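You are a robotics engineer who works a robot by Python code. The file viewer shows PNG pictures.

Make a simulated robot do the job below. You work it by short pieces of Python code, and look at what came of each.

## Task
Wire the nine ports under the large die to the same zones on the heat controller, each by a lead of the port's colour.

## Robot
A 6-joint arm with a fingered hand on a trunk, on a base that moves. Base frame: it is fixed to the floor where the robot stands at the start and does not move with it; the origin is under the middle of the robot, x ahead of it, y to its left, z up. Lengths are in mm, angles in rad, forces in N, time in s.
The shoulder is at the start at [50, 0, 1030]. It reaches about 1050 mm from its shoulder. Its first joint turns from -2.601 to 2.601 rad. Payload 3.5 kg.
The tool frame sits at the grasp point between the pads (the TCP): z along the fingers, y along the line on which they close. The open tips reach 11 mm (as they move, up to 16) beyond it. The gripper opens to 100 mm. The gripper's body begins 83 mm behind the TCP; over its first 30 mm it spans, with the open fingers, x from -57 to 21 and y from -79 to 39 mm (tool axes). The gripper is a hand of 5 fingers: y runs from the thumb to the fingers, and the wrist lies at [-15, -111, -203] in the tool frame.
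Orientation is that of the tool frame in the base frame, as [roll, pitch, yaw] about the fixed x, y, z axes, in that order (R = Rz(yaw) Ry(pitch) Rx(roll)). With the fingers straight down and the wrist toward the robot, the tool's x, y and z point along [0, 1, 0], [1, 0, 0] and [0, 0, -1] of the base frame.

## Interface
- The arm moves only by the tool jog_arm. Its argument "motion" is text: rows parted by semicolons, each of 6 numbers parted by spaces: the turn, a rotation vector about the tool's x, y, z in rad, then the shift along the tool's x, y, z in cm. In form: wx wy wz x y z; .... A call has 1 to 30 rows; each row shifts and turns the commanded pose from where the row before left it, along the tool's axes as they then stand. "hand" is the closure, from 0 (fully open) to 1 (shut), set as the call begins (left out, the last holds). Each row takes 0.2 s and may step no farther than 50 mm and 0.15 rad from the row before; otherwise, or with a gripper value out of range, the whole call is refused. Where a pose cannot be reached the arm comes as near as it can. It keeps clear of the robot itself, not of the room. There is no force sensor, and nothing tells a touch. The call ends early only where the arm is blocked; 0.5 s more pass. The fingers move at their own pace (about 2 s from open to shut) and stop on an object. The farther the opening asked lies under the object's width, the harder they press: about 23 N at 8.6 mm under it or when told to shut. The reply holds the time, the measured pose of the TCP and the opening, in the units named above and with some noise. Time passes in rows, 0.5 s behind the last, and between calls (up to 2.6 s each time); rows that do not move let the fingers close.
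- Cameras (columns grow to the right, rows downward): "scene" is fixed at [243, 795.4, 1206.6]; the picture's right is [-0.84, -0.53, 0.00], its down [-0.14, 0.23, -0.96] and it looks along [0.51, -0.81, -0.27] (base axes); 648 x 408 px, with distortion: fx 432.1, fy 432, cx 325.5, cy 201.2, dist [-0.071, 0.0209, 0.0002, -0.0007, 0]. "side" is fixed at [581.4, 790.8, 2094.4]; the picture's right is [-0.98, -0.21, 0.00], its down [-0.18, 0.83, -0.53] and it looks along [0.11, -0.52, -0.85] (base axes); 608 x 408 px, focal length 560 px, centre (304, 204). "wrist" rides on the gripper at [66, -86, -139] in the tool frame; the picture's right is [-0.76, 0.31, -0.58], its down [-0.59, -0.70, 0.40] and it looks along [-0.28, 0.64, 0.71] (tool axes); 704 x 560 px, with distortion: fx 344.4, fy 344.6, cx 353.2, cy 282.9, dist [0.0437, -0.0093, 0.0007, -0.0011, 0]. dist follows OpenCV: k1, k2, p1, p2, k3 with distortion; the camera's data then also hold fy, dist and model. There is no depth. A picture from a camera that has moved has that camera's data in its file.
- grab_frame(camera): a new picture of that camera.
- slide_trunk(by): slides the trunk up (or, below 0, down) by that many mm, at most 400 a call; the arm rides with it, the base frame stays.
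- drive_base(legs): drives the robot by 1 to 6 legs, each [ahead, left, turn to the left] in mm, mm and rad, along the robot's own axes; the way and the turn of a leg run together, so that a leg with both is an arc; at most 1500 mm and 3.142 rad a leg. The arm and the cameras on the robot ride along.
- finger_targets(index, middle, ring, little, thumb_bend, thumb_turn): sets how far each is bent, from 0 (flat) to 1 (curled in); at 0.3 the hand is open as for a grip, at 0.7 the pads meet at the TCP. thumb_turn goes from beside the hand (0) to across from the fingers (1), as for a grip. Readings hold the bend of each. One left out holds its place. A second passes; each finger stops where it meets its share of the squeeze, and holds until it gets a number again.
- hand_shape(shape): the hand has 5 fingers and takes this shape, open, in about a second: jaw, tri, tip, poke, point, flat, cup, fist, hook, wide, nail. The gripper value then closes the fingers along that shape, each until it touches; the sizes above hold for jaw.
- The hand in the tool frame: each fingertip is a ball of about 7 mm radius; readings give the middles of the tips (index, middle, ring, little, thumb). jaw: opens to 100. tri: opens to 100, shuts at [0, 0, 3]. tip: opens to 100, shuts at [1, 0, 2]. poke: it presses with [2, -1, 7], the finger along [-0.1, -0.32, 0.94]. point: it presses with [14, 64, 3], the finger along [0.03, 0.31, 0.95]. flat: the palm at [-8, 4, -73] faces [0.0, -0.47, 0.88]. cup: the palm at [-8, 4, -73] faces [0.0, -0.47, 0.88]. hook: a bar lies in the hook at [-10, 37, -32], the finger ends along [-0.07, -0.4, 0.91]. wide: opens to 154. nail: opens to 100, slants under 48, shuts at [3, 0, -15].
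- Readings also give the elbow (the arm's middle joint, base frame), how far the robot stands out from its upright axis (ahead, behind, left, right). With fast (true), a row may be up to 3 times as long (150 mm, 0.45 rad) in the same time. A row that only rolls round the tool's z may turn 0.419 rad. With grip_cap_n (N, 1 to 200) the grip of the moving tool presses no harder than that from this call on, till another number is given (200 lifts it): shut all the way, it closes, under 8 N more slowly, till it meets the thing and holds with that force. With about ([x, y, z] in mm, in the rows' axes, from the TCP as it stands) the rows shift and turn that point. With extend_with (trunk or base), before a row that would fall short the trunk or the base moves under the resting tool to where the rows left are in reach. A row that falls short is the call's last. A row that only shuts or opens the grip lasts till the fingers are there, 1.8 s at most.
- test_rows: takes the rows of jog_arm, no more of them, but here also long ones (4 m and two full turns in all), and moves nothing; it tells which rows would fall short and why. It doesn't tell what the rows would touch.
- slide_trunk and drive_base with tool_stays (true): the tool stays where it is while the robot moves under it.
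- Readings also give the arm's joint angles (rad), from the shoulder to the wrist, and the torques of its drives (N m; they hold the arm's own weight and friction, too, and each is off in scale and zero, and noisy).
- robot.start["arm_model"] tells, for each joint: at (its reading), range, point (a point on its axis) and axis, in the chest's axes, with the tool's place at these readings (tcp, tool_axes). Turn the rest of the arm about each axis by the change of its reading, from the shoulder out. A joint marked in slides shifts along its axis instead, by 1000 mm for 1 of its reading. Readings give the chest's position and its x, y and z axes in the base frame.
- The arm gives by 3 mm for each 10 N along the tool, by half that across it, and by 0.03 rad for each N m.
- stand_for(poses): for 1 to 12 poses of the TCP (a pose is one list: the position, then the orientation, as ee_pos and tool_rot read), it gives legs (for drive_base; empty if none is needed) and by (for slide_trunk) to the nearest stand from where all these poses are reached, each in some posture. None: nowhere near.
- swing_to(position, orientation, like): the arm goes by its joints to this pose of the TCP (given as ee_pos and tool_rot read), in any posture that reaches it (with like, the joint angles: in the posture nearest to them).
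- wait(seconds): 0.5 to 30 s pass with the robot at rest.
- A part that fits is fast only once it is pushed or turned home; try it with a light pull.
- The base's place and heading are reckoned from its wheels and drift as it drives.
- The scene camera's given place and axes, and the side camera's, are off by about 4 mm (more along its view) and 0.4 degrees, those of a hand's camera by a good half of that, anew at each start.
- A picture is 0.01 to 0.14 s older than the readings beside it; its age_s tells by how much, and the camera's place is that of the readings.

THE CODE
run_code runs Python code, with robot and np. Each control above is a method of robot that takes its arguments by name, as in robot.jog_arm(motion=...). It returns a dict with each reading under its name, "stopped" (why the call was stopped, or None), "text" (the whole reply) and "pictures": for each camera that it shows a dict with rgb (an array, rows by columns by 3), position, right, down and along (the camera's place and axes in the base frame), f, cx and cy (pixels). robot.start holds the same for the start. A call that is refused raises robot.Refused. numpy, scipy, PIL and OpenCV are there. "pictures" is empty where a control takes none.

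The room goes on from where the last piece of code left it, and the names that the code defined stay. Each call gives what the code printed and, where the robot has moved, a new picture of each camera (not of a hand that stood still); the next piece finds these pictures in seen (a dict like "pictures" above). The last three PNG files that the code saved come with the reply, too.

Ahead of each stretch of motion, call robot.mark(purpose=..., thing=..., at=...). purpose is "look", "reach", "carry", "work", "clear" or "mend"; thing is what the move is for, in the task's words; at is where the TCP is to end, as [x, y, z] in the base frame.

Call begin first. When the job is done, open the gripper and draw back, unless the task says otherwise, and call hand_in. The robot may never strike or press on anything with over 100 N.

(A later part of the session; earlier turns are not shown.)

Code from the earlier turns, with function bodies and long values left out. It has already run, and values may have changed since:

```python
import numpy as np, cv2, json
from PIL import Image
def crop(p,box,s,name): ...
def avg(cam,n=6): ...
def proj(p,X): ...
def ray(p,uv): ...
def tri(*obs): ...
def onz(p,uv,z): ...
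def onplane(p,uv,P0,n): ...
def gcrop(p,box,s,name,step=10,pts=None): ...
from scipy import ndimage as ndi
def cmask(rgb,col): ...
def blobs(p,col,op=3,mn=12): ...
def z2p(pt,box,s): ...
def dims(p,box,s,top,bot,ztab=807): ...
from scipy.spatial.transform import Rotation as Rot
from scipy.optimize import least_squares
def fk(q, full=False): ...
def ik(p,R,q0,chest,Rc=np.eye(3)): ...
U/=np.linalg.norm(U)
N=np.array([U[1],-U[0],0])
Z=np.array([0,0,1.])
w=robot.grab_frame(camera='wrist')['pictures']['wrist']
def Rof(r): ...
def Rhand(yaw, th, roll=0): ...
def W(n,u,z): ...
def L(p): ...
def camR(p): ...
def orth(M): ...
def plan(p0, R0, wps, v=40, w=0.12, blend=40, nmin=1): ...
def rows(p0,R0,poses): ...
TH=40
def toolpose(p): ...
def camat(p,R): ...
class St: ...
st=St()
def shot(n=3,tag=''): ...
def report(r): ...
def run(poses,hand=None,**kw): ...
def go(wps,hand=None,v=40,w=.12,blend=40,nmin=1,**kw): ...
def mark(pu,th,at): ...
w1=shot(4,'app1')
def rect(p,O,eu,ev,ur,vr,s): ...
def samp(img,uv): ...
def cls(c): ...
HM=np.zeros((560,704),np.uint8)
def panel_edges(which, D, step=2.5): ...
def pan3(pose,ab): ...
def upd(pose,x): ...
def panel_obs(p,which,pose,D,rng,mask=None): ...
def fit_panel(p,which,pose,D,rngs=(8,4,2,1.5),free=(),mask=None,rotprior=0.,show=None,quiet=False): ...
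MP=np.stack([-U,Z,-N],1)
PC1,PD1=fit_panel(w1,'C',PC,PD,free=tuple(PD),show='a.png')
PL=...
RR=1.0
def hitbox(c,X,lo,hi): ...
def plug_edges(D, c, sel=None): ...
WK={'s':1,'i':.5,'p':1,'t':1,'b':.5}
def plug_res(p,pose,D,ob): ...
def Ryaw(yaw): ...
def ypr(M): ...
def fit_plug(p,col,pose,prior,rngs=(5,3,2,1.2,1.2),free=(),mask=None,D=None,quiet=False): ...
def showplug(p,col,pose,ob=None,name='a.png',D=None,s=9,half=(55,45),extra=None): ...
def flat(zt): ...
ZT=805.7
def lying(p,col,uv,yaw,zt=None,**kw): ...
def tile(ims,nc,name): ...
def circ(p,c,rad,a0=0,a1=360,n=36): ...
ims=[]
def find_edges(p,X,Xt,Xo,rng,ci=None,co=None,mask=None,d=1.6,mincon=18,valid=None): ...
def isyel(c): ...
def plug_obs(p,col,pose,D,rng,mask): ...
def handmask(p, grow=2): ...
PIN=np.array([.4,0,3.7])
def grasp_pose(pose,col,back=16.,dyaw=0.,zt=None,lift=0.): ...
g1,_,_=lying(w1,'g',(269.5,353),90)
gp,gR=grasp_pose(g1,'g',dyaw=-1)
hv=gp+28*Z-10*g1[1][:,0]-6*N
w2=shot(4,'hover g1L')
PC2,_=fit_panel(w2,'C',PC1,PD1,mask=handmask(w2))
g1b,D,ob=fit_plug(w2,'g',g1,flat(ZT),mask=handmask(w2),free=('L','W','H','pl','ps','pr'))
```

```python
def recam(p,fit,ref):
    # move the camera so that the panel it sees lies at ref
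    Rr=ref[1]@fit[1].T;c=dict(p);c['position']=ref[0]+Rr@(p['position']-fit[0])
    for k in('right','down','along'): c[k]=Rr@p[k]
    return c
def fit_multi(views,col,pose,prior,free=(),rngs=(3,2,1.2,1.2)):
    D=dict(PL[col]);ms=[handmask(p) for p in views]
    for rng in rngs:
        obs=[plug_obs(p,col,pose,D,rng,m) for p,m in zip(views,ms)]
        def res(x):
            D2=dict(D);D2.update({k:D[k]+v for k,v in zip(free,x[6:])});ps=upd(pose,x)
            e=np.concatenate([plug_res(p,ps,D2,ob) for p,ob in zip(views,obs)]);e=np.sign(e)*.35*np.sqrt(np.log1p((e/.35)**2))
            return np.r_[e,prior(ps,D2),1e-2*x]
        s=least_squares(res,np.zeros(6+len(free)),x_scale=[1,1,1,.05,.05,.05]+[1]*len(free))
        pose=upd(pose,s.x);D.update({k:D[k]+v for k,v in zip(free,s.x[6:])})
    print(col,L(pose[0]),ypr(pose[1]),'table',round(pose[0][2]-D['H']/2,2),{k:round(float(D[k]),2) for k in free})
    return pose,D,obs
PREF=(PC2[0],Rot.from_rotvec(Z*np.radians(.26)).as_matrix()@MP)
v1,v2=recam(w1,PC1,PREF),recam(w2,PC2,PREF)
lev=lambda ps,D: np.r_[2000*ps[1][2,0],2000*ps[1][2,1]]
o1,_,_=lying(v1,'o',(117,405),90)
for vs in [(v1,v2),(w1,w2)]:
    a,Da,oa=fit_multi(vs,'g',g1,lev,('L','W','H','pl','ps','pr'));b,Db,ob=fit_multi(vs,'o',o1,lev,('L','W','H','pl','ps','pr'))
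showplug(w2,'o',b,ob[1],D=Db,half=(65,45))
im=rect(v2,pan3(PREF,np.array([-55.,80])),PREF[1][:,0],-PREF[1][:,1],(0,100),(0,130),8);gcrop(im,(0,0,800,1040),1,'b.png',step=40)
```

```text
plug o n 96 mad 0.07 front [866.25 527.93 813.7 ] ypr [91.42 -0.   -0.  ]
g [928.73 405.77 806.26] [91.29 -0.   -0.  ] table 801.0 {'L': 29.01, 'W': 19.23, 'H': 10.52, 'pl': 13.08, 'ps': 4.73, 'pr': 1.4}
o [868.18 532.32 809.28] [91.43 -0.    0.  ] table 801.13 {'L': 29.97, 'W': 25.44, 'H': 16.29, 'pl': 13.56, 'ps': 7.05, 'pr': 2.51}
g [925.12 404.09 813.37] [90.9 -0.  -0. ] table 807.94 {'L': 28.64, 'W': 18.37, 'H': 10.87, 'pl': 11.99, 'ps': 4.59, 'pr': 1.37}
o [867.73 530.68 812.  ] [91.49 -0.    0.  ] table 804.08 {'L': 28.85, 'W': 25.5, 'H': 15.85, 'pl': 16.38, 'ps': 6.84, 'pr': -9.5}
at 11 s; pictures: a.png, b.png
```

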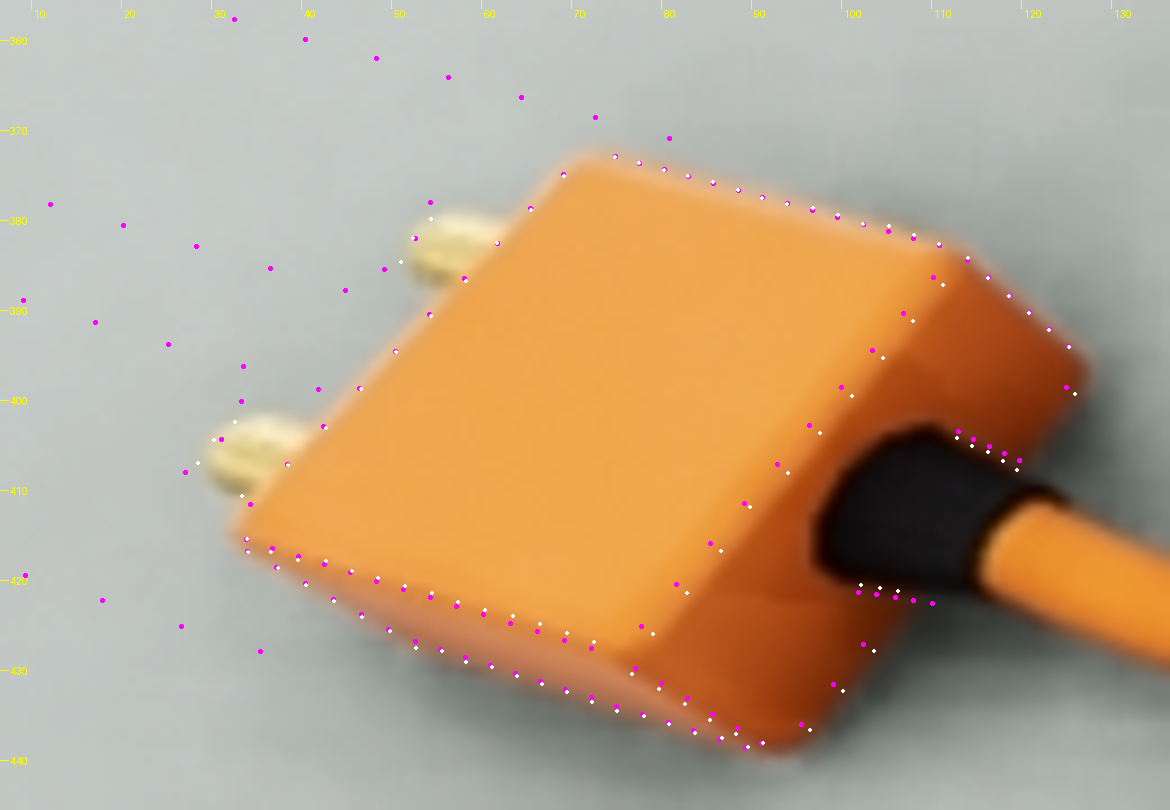

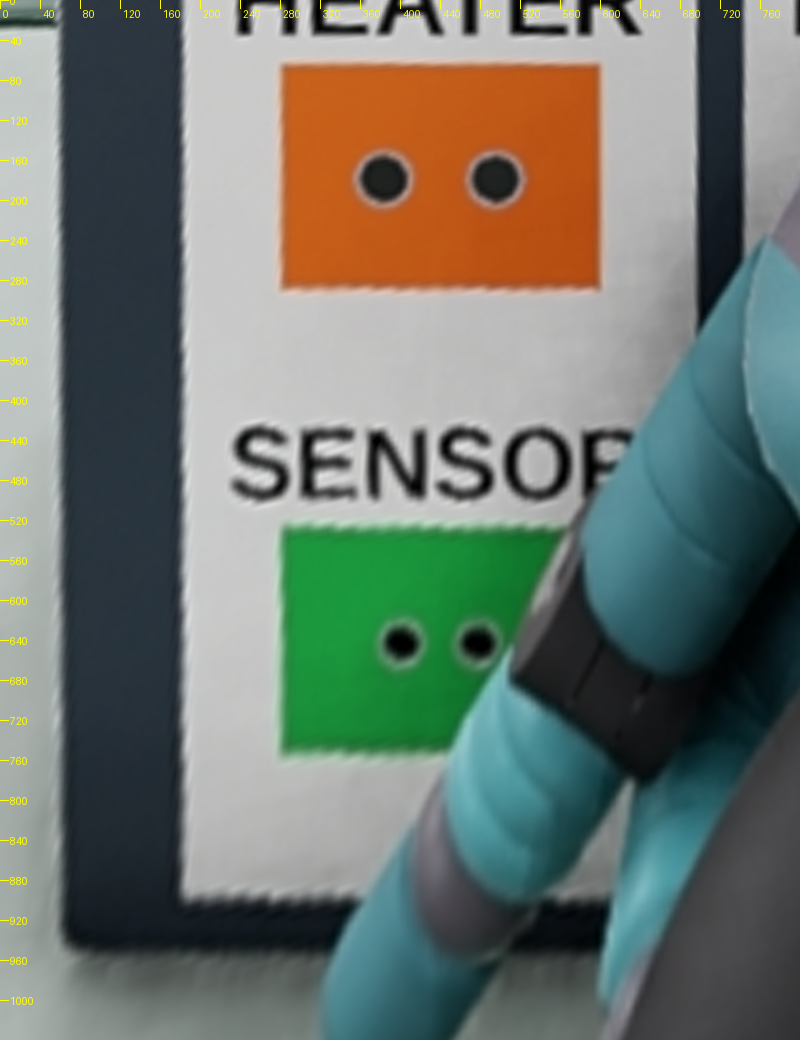

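```python
ZT=803.4
PL['g'].update(L=29.,W=19.1,H=11.,pl=12.8,ps=4.75,pr=1.45);PL['o'].update(L=29.7,W=25.4,H=16.2,pl=13.6,ps=7.,pr=2.5)
def corr(p,R):
    # command that should put the measured pose at p,R
    return p-(st.pm-st.p),st.R@st.Rm.T@R
def grip(h,**kw):
    r=robot.jog_arm(motion='0 0 0 0 0 0',hand=h,**kw);report(r);return r
g1,_,_=fit_plug(w2,'g',g1b,flat(ZT),mask=handmask(w2))
gp,gR=grasp_pose(g1,'g',dyaw=-1);print(L(gp))
mark('reach','plug of the first green lead',gp)
cp,cR=corr(gp,gR)
go([(cp+12*Z,cR),(cp,cR)],v=10,blend=8)
w3=shot(3,'down g1L');PC3,_=fit_panel(w3,'C',PC2,PD1,mask=handmask(w3));g1c,_,ob=fit_plug(w3,'g',g1,flat(ZT),mask=handmask(w3));showplug(w3,'g',g1c,ob)
print(st.r['joint torques'],'plug centre in tool',st.Rm.T@(g1c[0]-16*g1c[1][:,0]-st.pm))
```

```text
plug g n 80 mad 0.19 front [927.32 405.   808.9 ] ypr [90.67 -0.   -0.  ]
[927.49 386.31 813.48]
t 12.1 stop None meas [926.42 385.37 814.91] meas-cmd [0.09 0.69 2.24] rot(deg) [ 0.49 -0.18  0.32] w 29.6 tips [0.2, 24.4, 4.3] [0.6, -25.0, 3.2]
code17:21: RuntimeWarning: invalid value encountered in cast
  if mask is not None: good&=mask[np.clip(q[:,1].round().astype(int),0,mask.shape[0]-1),np.clip(q[:,0].round().astype(int),0,mask.shape[1]-1)]==0
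panel C n 299 mad 0.16 O [976.73 387.04 843.95] rot [ 0.06  0.31 -0.04]
plug g n 104 mad 0.22 front [928.42 404.23 808.9 ] ypr [91.1 -0.  -0. ]
[-0.07, 30.92, -1.25, -8.52, 0.44, 0.03, -0.23] plug centre in tool [-1.7   2.28  6.44]
at 12 s; pictures: scene, wrist, side, a.png
```

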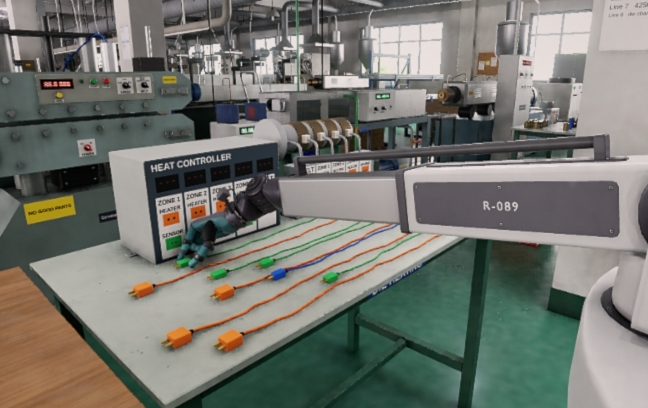

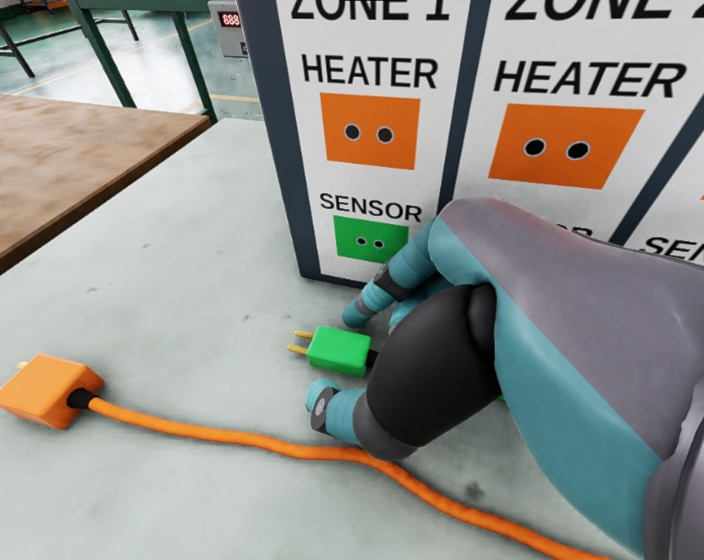

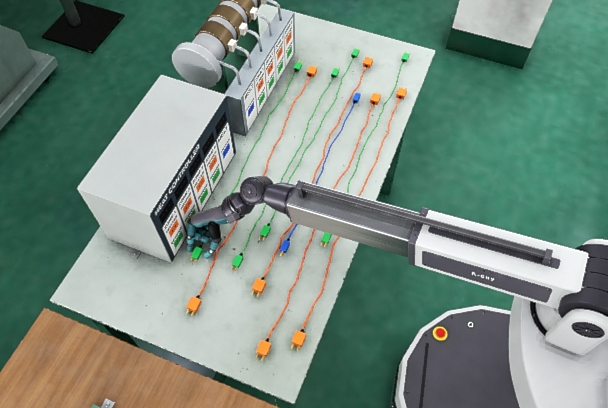

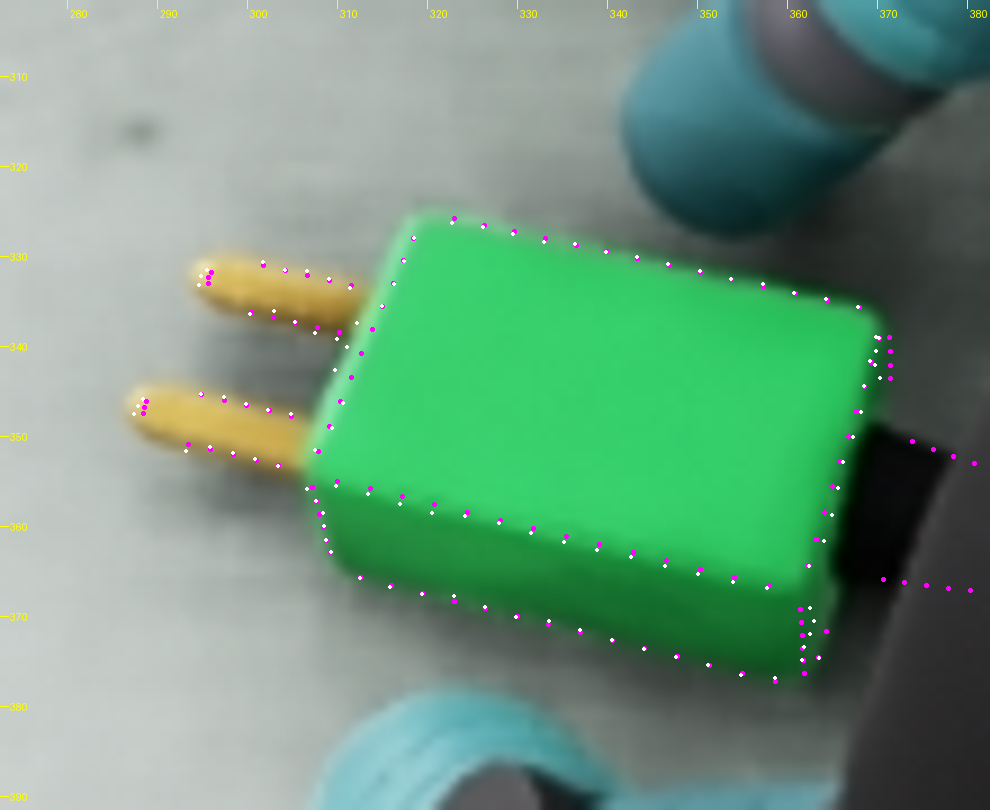

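```python
import warnings;warnings.filterwarnings('ignore')
r=grip(1.0);print(r['bend'],r['joint torques'])
w4=shot(3,'closed g1L');PC4,_=fit_panel(w4,'C',PC2,PD1,mask=handmask(w4))
def soft(ref,kp=.15,kr=3.): return lambda ps,D: np.r_[kp*(ps[0]-ref[0]),kr*Rot.from_matrix(ps[1]@ref[1].T).as_rotvec()]
g1d,_,ob=fit_plug(w4,'g',g1c,soft(g1c),mask=handmask(w4));showplug(w4,'g',g1d,ob)
print('plug centre in tool',st.Rm.T@(g1d[0]-16*g1d[1][:,0]-st.pm))
```

```text
t 13.4 stop None meas [926.41 385.33 815.08] meas-cmd [0.08 0.65 2.41] rot(deg) [ 0.45 -0.18  0.29] w 21.2 tips [4.0, 13.2, 3.2] [0.9, -15.1, 1.9]
[0.66, 0.93, 0.95, 0.97, 0.64, 1.0] [-0.42, 30.58, -2.01, -7.96, 0.6, -0.03, -0.21]
panel C n 300 mad 0.17 O [976.72 387.12 844.08] rot [ 0.06  0.31 -0.04]
plug g n 72 mad 0.18 front [924.43 404.2  808.62] ypr [100.17  -2.93   1.3 ]
plug centre in tool [-2.29  0.81  7.59]
at 14 s; pictures: scene, wrist, side, a.png
```

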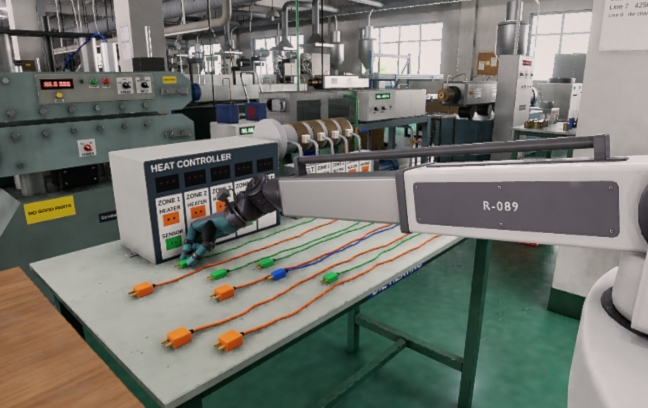

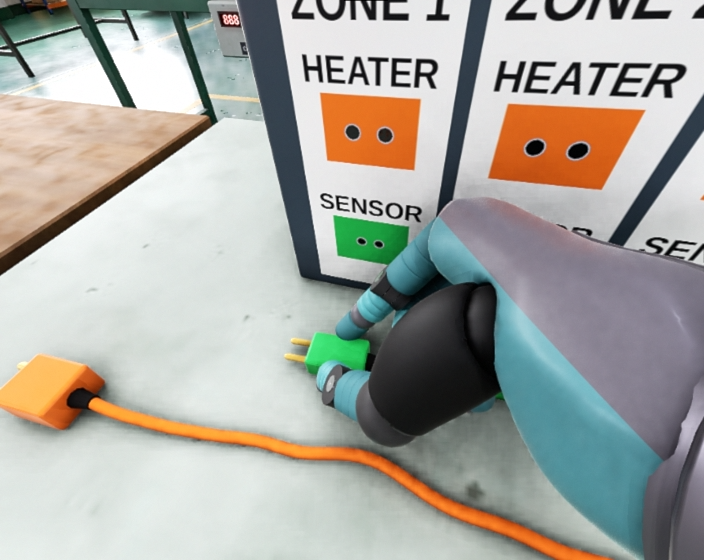

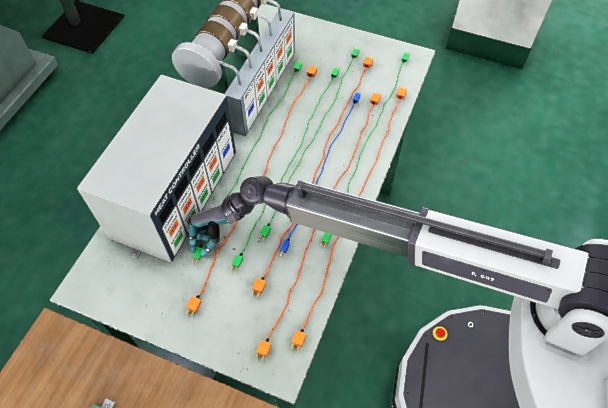

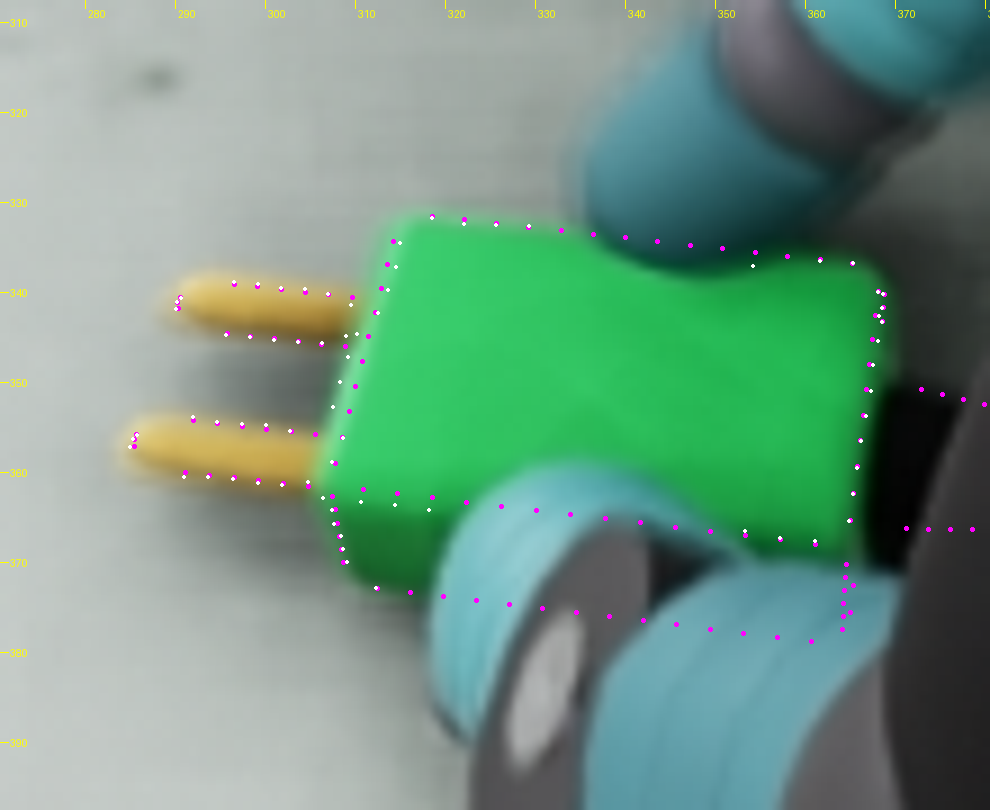

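```python
fs=[robot.grab_frame(camera='wrist')['pictures']['wrist'] for i in range(3)]
print([float(np.abs(fs[0]['rgb'].astype(int)-f['rgb'])[320:380,280:380].mean()) for f in fs],[f['age_s'] for f in fs])
w5=shot(4,'closed g1L b');pm,Rm=toolpose(w5)
pts=np.concatenate([proj(w5,circ(w5,pm+Rm@np.array(t),rr)[0]) for t,rr in[(st.r['fingertips'][0],7),(st.r['fingertips'][4],7)]])
gcrop(w5,(275,300,390,410),10,'a.png',pts=pts)
s=avg('scene',4);gcrop(s,(160,215,235,280),14,'b.png')
s=avg('side',4);gcrop(s,(175,205,240,275),14,'c.png')
g1d,_,ob=fit_plug(w5,'g',g1d,soft(g1d,.02,1),mask=handmask(w5));print('plug centre in tool',st.Rm.T@(g1d[0]-16*g1d[1][:,0]-st.pm))
g1e,_,ob=fit_plug(w3,'g',g1c,soft(g1c,.02,1),mask=handmask(w3))
```

```text
[0.0, 4.839388888888889, 6.943944444444444] [0.054, 0.054, 0.054]
plug g n 67 mad 0.16 front [924.01 404.5  808.66] ypr [94.78 -2.   -0.93]
plug centre in tool [-2.04 -1.1   7.41]
plug g n 104 mad 0.19 front [928.35 404.42 809.07] ypr [92.74 -2.82 -1.77]
at 14 s; pictures: a.png, b.png, c.png
```

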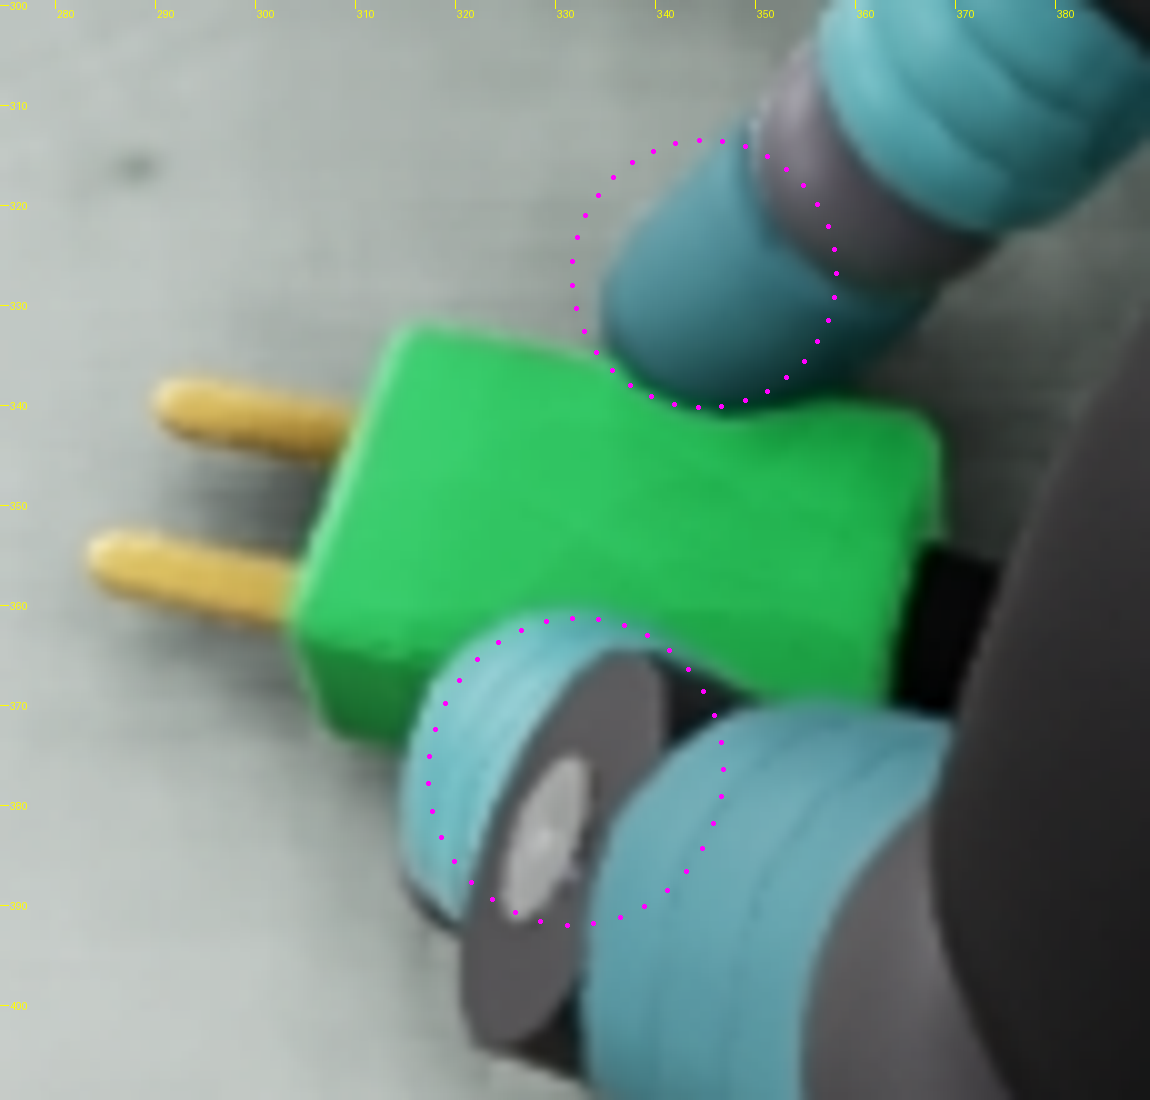

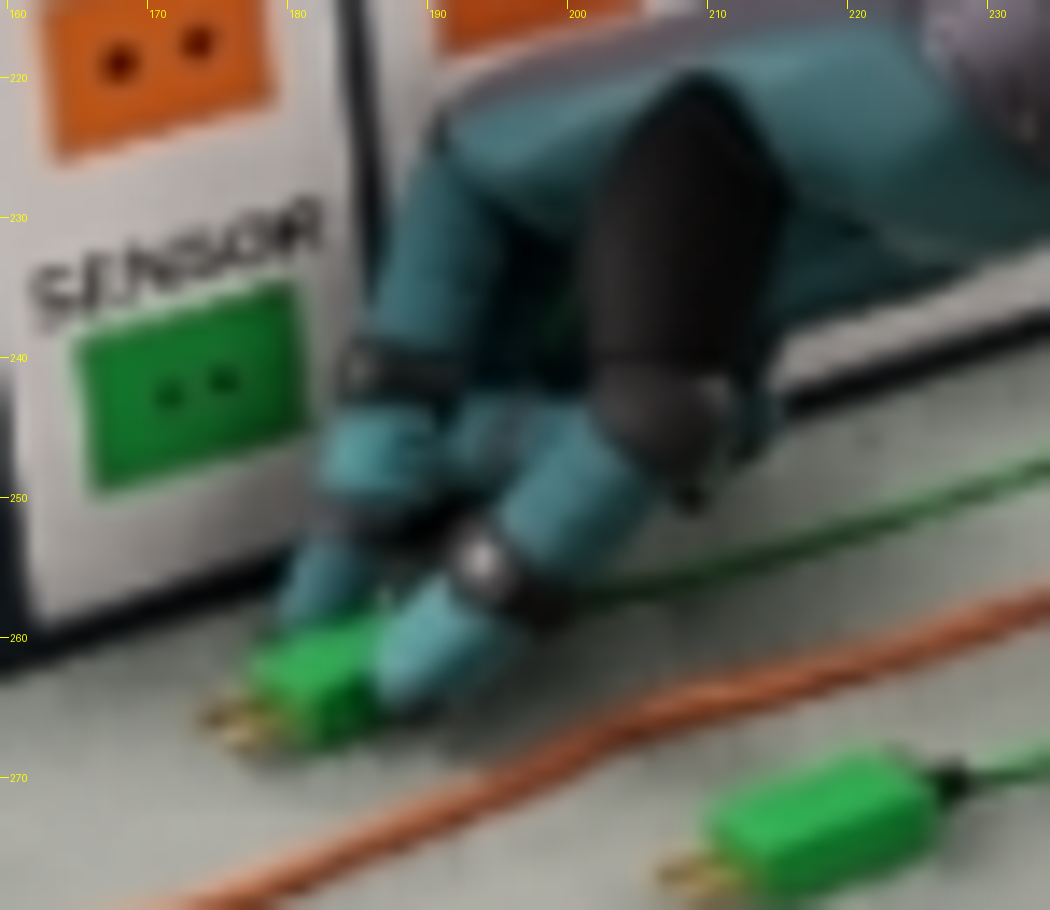

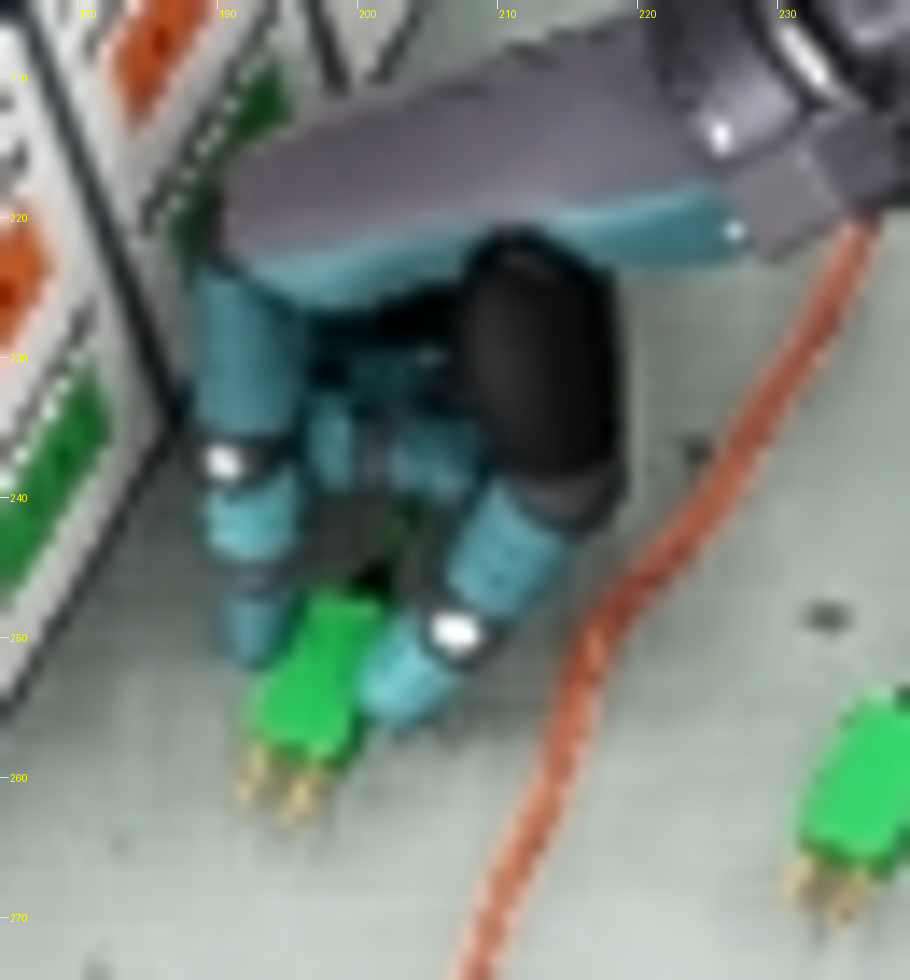

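```python
r=robot.wait(seconds=0.5);report(r);print(r['bend'],r['joint torques'])
for t in (0,4): print(L(st.pm+st.Rm@np.array(r['fingertips'][t])))
w5=shot(2,'closed g1L c');pm,Rm=toolpose(w5)
pts=np.concatenate([proj(w5,circ(w5,pm+Rm@np.array(t),rr)[0]) for t,rr in[(st.r['fingertips'][0],7),(st.r['fingertips'][4],7)]])
gcrop(w5,(275,300,390,410),10,'a.png',pts=pts)
```

```text
t 14.3 stop None meas [926.43 385.35 815.1 ] meas-cmd [0.1  0.67 2.43] rot(deg) [ 0.46 -0.19  0.29] w 12.6 tips [1.0, 11.7, 2.1] [0.7, -15.0, 1.7]
[0.66, 1.0, 1.0, 1.0, 0.64, 1.0] [-0.62, 31.95, -1.78, -8.14, 0.48, 0.08, -0.23]
[938.14 387.44 814.17]
[911.44 387.03 814.21]
at 14 s; pictures: scene, wrist, side, a.png
```

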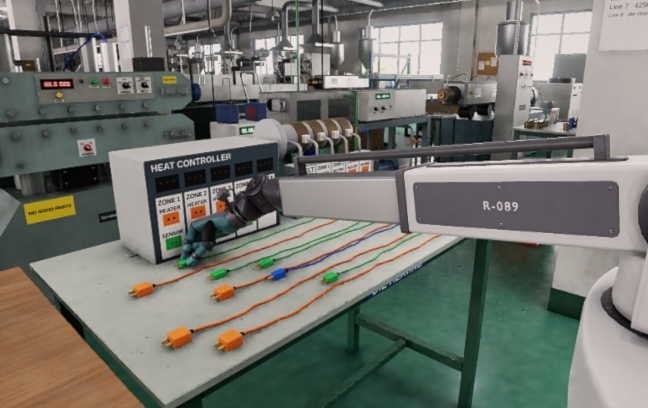

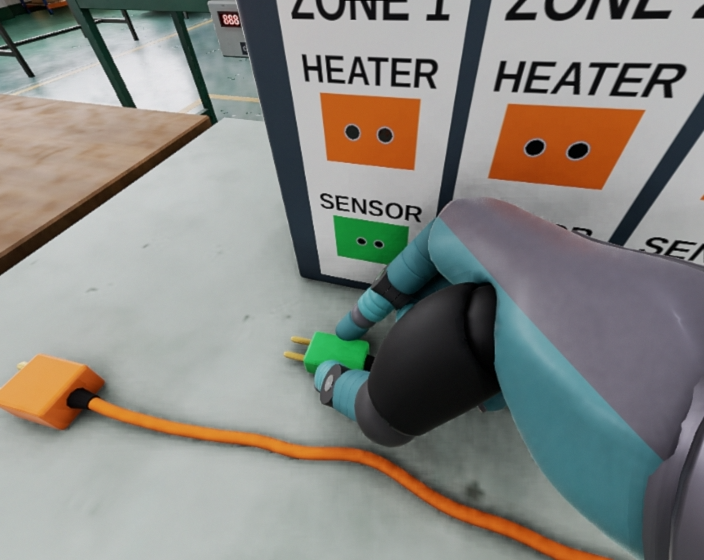

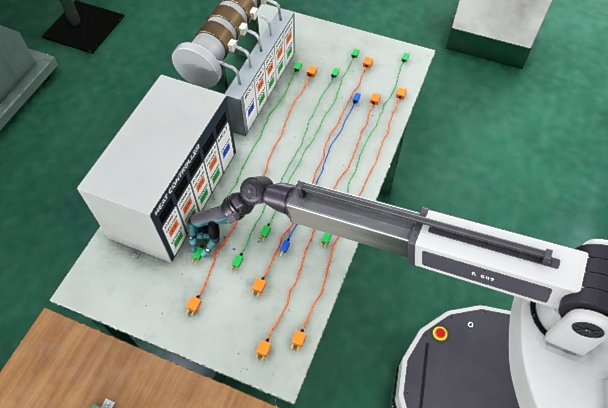

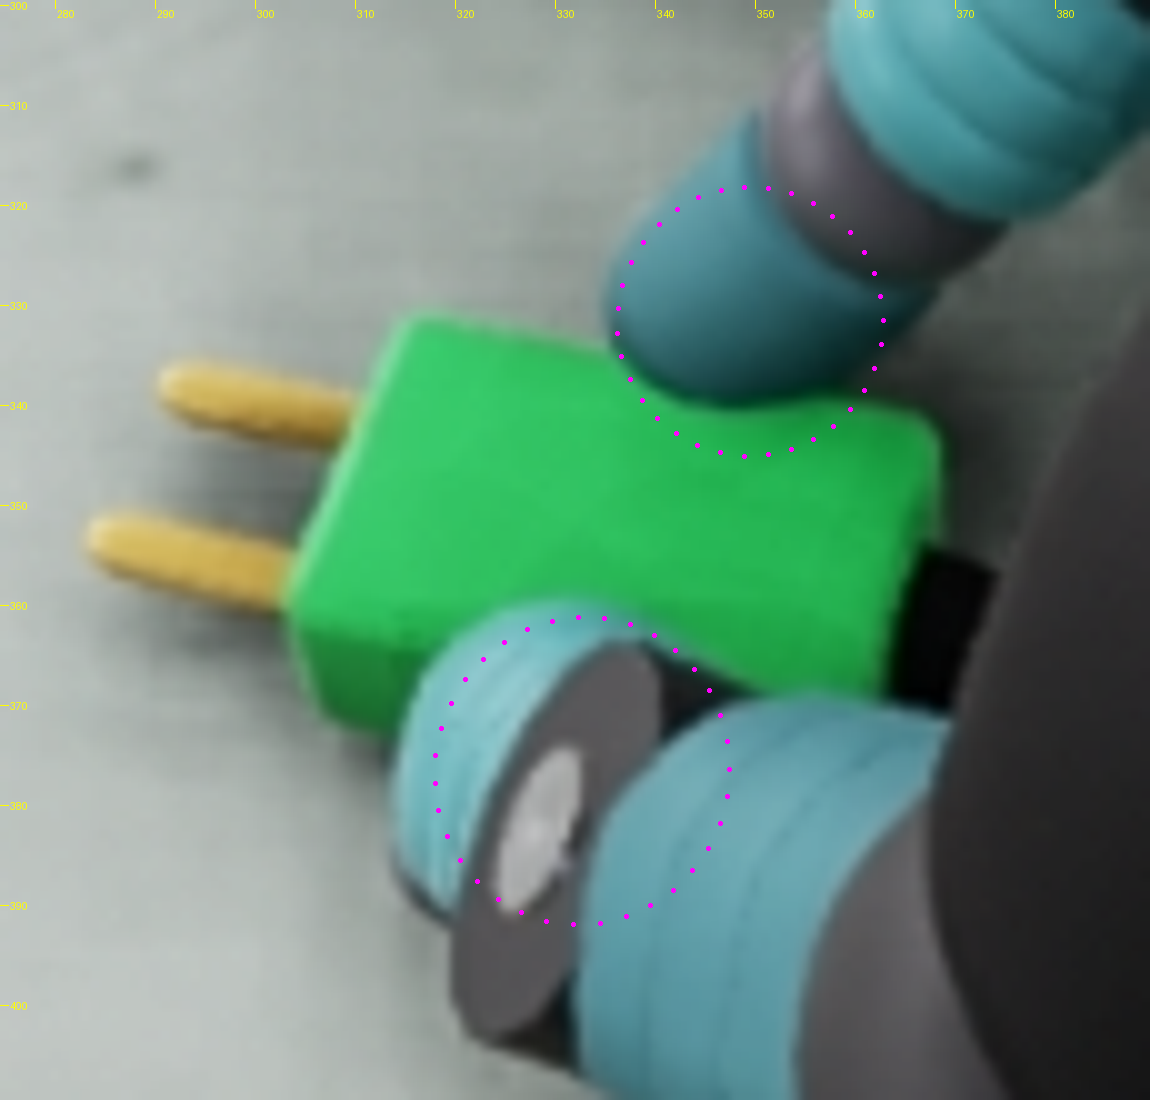

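```python
mark('mend','plug of the first green lead',st.pm-3.5*Z)
r=grip(0.73)
go([(st.p-3.5*Z-1.0*N,st.R)])
r=robot.jog_arm(motion=';'.join(['0 0 0 0 0 0']*5),hand=1.0);report(r)
for t in (0,4): print(L(st.pm+st.Rm@np.array(r['fingertips'][t])))
print(r['joint torques'])
w5=shot(1,'closed g1L d');pm,Rm=toolpose(w5)
PC5,_=fit_panel(w5,'C',PC2,PD1,mask=handmask(w5))
g1d,_,ob=fit_plug(w5,'g',g1d,soft(g1d,.02,1),mask=handmask(w5));print('plug centre in tool',st.Rm.T@(g1d[0]-16*g1d[1][:,0]-st.pm))
showplug(w5,'g',g1d,ob)
```

```text
t 15.8 stop None meas [926.42 385.37 815.1 ] meas-cmd [0.09 0.69 2.43] rot(deg) [ 0.46 -0.18  0.3 ] w 30.6 tips [0.5, 20.3, 4.4] [-0.2, -21.9, 3.5]
t 16.6 stop None meas [924.86 387.05 812.98] meas-cmd [-0.47  2.38  3.81] rot(deg) [ 0.56 -0.13  0.4 ] w 29.8 tips [0.5, 20.3, 4.4] [0.4, -20.5, 2.5]
t 19.1 stop None meas [925.01 387.33 812.47] meas-cmd [-0.32  2.66  3.3 ] rot(deg) [ 0.54 -0.13  0.4 ] w 14.3 tips [1.5, 16.0, 2.1] [0.5, -13.2, 2.9]
[941.02 389.82 811.87]
[911.82 389.61 810.56]
[0.28, 30.06, -1.26, -8.5, 0.41, -0.14, -0.3]
panel C n 300 mad 0.17 O [976.7  388.63 844.52] rot [0.14 0.35 0.06]
plug g n 70 mad 0.19 front [925.75 406.19 808.96] ypr [94.01 -3.01  3.4 ]
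plug centre in tool [-0.59  1.85  5.21]
at 19 s; pictures: scene, wrist, side, a.png
```

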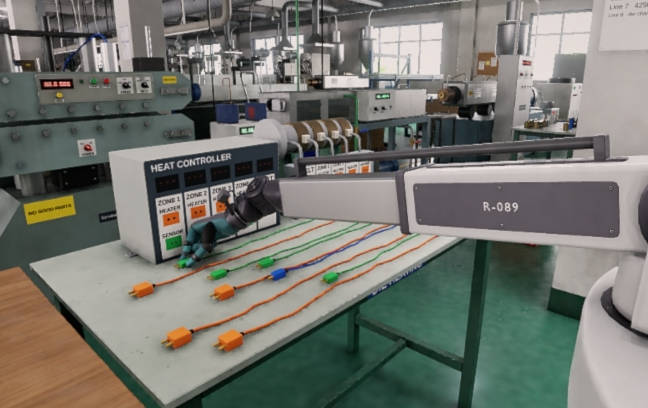

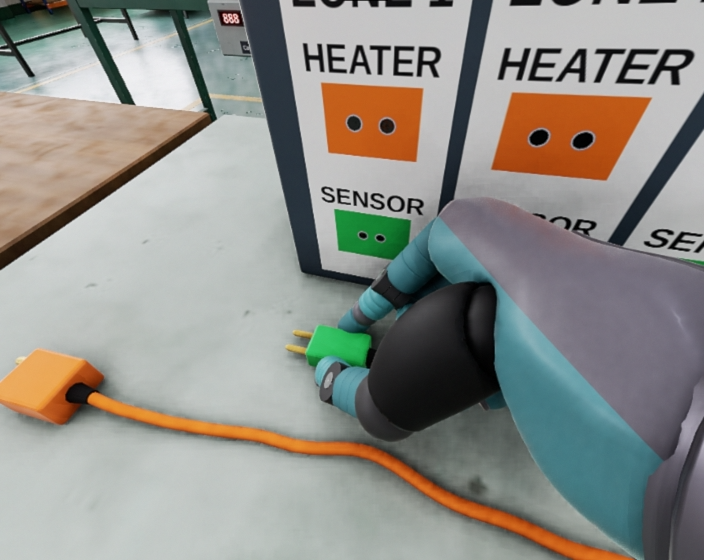

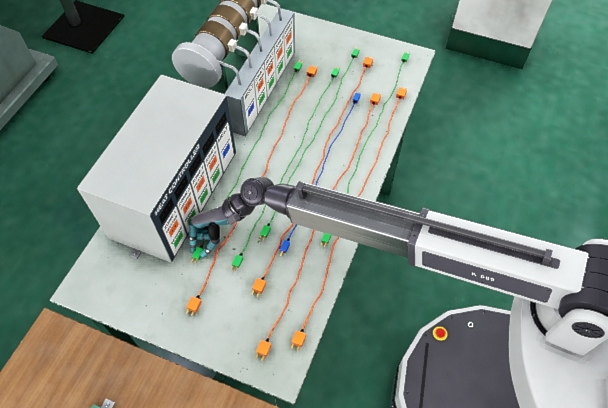

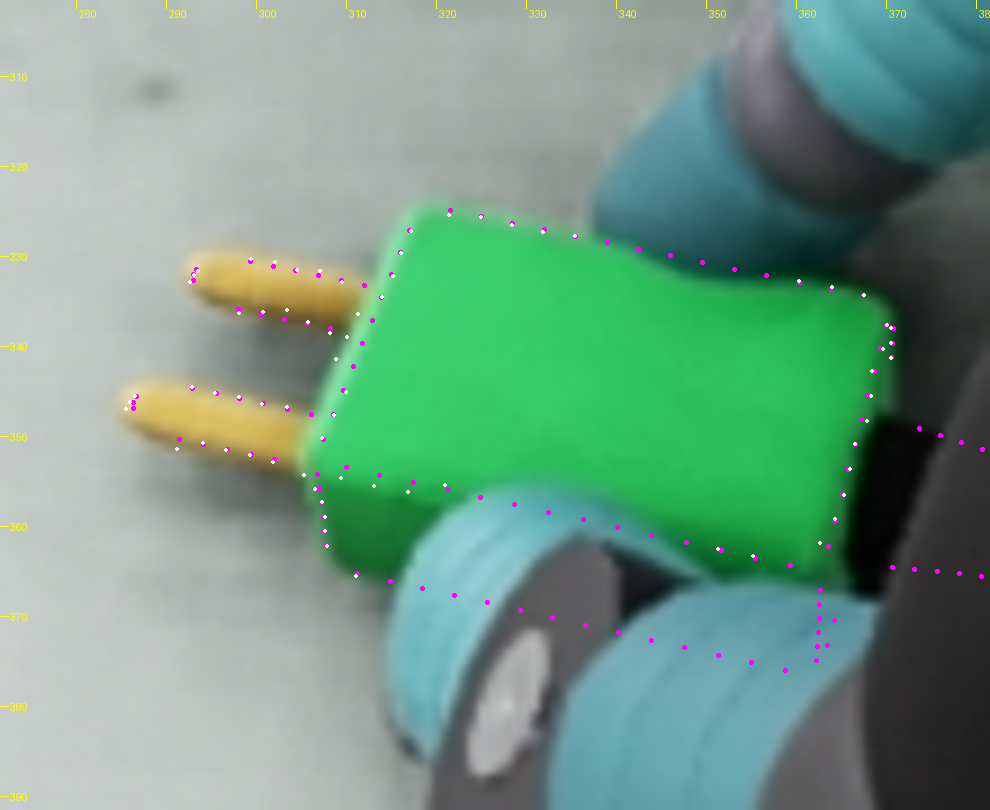

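```python
PREF=(PC5[0].copy(),Rot.from_rotvec(Z*np.radians(.15)).as_matrix()@MP)
V={k:recam(p,f,PREF) for k,p,f in[('1',w1,PC1),('2',w2,PC2),('3',w3,PC3),('5',w5,PC5)]}
for RR in (0.6,1.0,1.5):
  for dz in (40,38):
    zt=PREF[0][2]-dz;print('RR',RR,'dz',dz)
    a0,_,_=fit_plug(V['3'],'g',g1c,flat(zt),mask=handmask(w3),quiet=True)
    a,Da,oa=fit_multi([V['1'],V['2'],V['3']],'g',a0,flat(zt),('L','W','H','pl','ps','pr'))
    print('   ',[round(float(np.sqrt(np.mean(np.minimum(plug_res(v,a,Da,o)**2,.5)))),3) for v,o in zip([V['1'],V['2'],V['3']],oa)])
    b,_,_=fit_plug(V['3'],'g',a,soft(a,.02,1),mask=handmask(w3),D=Da,rngs=(1.5,1.2))
RR=1.0
```

```text
RR 0.6 dz 40
g [928.21 405.61 809.67] [91.28 -0.   -0.  ] table 804.52 {'L': 28.63, 'W': 19.02, 'H': 10.3, 'pl': 13.14, 'ps': 4.65, 'pr': 1.45}
    [0.282, 0.315, 0.38]
plug g n 104 mad 0.14 front [927.98 405.23 810.13] ypr [92.16 -1.11 -1.02]
RR 0.6 dz 38
g [927.15 404.87 811.62] [91.17 -0.   -0.  ] table 806.52 {'L': 28.37, 'W': 18.86, 'H': 10.2, 'pl': 13.2, 'ps': 4.63, 'pr': 1.44}
    [0.329, 0.327, 0.388]
plug g n 103 mad 0.15 front [927.27 404.78 811.41] ypr [92.22 -1.43 -1.01]
RR 1.0 dz 40
g [928.16 405.68 809.76] [91.24 -0.   -0.  ] table 804.52 {'L': 28.84, 'W': 19.22, 'H': 10.48, 'pl': 13.03, 'ps': 4.64, 'pr': 1.44}
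    [0.292, 0.326, 0.383]
plug g n 104 mad 0.15 front [928.   405.35 810.08] ypr [92.16 -1.12 -0.98]
RR 1.0 dz 38
g [927.1  404.93 811.71] [91.17 -0.   -0.  ] table 806.52 {'L': 28.56, 'W': 19.07, 'H': 10.38, 'pl': 13.11, 'ps': 4.61, 'pr': 1.44}
    [0.32, 0.333, 0.385]
plug g n 103 mad 0.16 front [927.15 404.8  811.61] ypr [92.07 -1.14 -0.94]
RR 1.5 dz 40
g [928.08 405.8  809.9 ] [91.22 -0.   -0.  ] table 804.52 {'L': 29.14, 'W': 19.46, 'H': 10.75, 'pl': 12.86, 'ps': 4.65, 'pr': 1.45}
    [0.291, 0.34, 0.387]
plug g n 104 mad 0.15 front [927.92 405.47 810.25] ypr [91.8  -0.69 -0.99]
RR 1.5 dz 38
g [927.02 405.05 811.84] [91.17 -0.   -0.  ] table 806.52 {'L': 28.88, 'W': 19.32, 'H': 10.62, 'pl': 12.92, 'ps': 4.62, 'pr': 1.44}
    [0.309, 0.36, 0.389]
plug g n 105 mad 0.17 front [927.12 404.95 811.66] ypr [91.9  -0.91 -0.87]
at 19 s; pictures: none, as the robot has not moved
```

```python
RR=1.5;PL['g'].update(L=29.15,W=19.45,H=10.75,pl=12.9,ps=4.68,pr=1.45)
def to_tool(pose,pm,Rm): return Rm.T@(pose[0]-pm),Rm.T@pose[1]
def from_tool(h,pm,Rm): return pm+Rm@h[0],Rm@h[1]
def tool_for(h,O,M): R=M@h[1].T;return O-R@h[0],R
def portab(which,name):
    if name=='M': return np.array([280. if which=='C' else 0.,29.])
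    k=int(name[1])-1+(0 if which=='C' else 1);return np.array([70.*k,58. if name[0]=='H' else 0.])
def level(P_):
    n=-P_[1][:,2].copy();n[2]=0;n/=np.linalg.norm(n);return P_[0],np.stack([np.cross(n,Z),Z,-n],1)
def portpose(P_,which,name):
    return pan3(P_,portab(which,name)),np.stack([-P_[1][:,2],-P_[1][:,0],P_[1][:,1]],1)
gf,_,ob=fit_plug(w5,'g',g1d,flat(PC5[0][2]-40),mask=handmask(w5))
gs,_,ob=fit_plug(w5,'g',g1d,soft(g1d,.02,1),mask=handmask(w5))
H0=to_tool(gf,*toolpose(w5));print(H0[0]-16*H0[1][:,0])
PO=portpose(PREF,'C','S1')
tp,tR=tool_for(H0,PO[0]-PO[1][:,0]*(12.9+10),PO[1]);print(L(tp))
mark('carry','green plug to controller ZONE 1 SENSOR',tp)
go([(st.p+22*Z-8*N,st.R),(W(905,tp@U,tp[2]+2),Rhand(35,TH)),(tp,tR)],v=25,w=.13,blend=25)
w6=shot(1,'standoff CS1');PC6,_=fit_panel(w6,'C',PREF,PD1,mask=handmask(w6),show='b.png')
e=from_tool(H0,*toolpose(w6));g6,_,ob=fit_plug(w6,'g',e,soft(e,.05,1),mask=handmask(w6));showplug(w6,'g',g6,ob,half=(70,50))
print('expected',L(e[0]),ypr(e[1]))
```

```text
plug g n 70 mad 0.19 front [925.22 405.88 809.9 ] ypr [91.97 -0.    0.  ]
plug g n 70 mad 0.20 front [925.66 406.22 809.12] ypr [93.62 -2.09  1.59]
[0.28 0.75 3.61]
[935.28 389.36 847.1 ]
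t 22.8 stop None meas [935.76 392.18 850.08] meas-cmd [0.48 2.81 2.99] rot(deg) [ 0.1  -0.1   0.17] w 19.6 tips [1.5, 16.0, 2.1] [1.8, -12.7, 2.2]
panel C n 1198 mad 0.08 O [977.97 389.32 844.39] rot [ 0.13 -0.11  0.12]
plug g n 73 mad 0.26 front [953.79 393.74 852.36] ypr [ 3.18 -6.63  5.66]
expected [954.29 391.45 847.54] [ 0.34 -0.09  0.1 ]
at 23 s; pictures: scene, wrist, side, b.png, a.png
```

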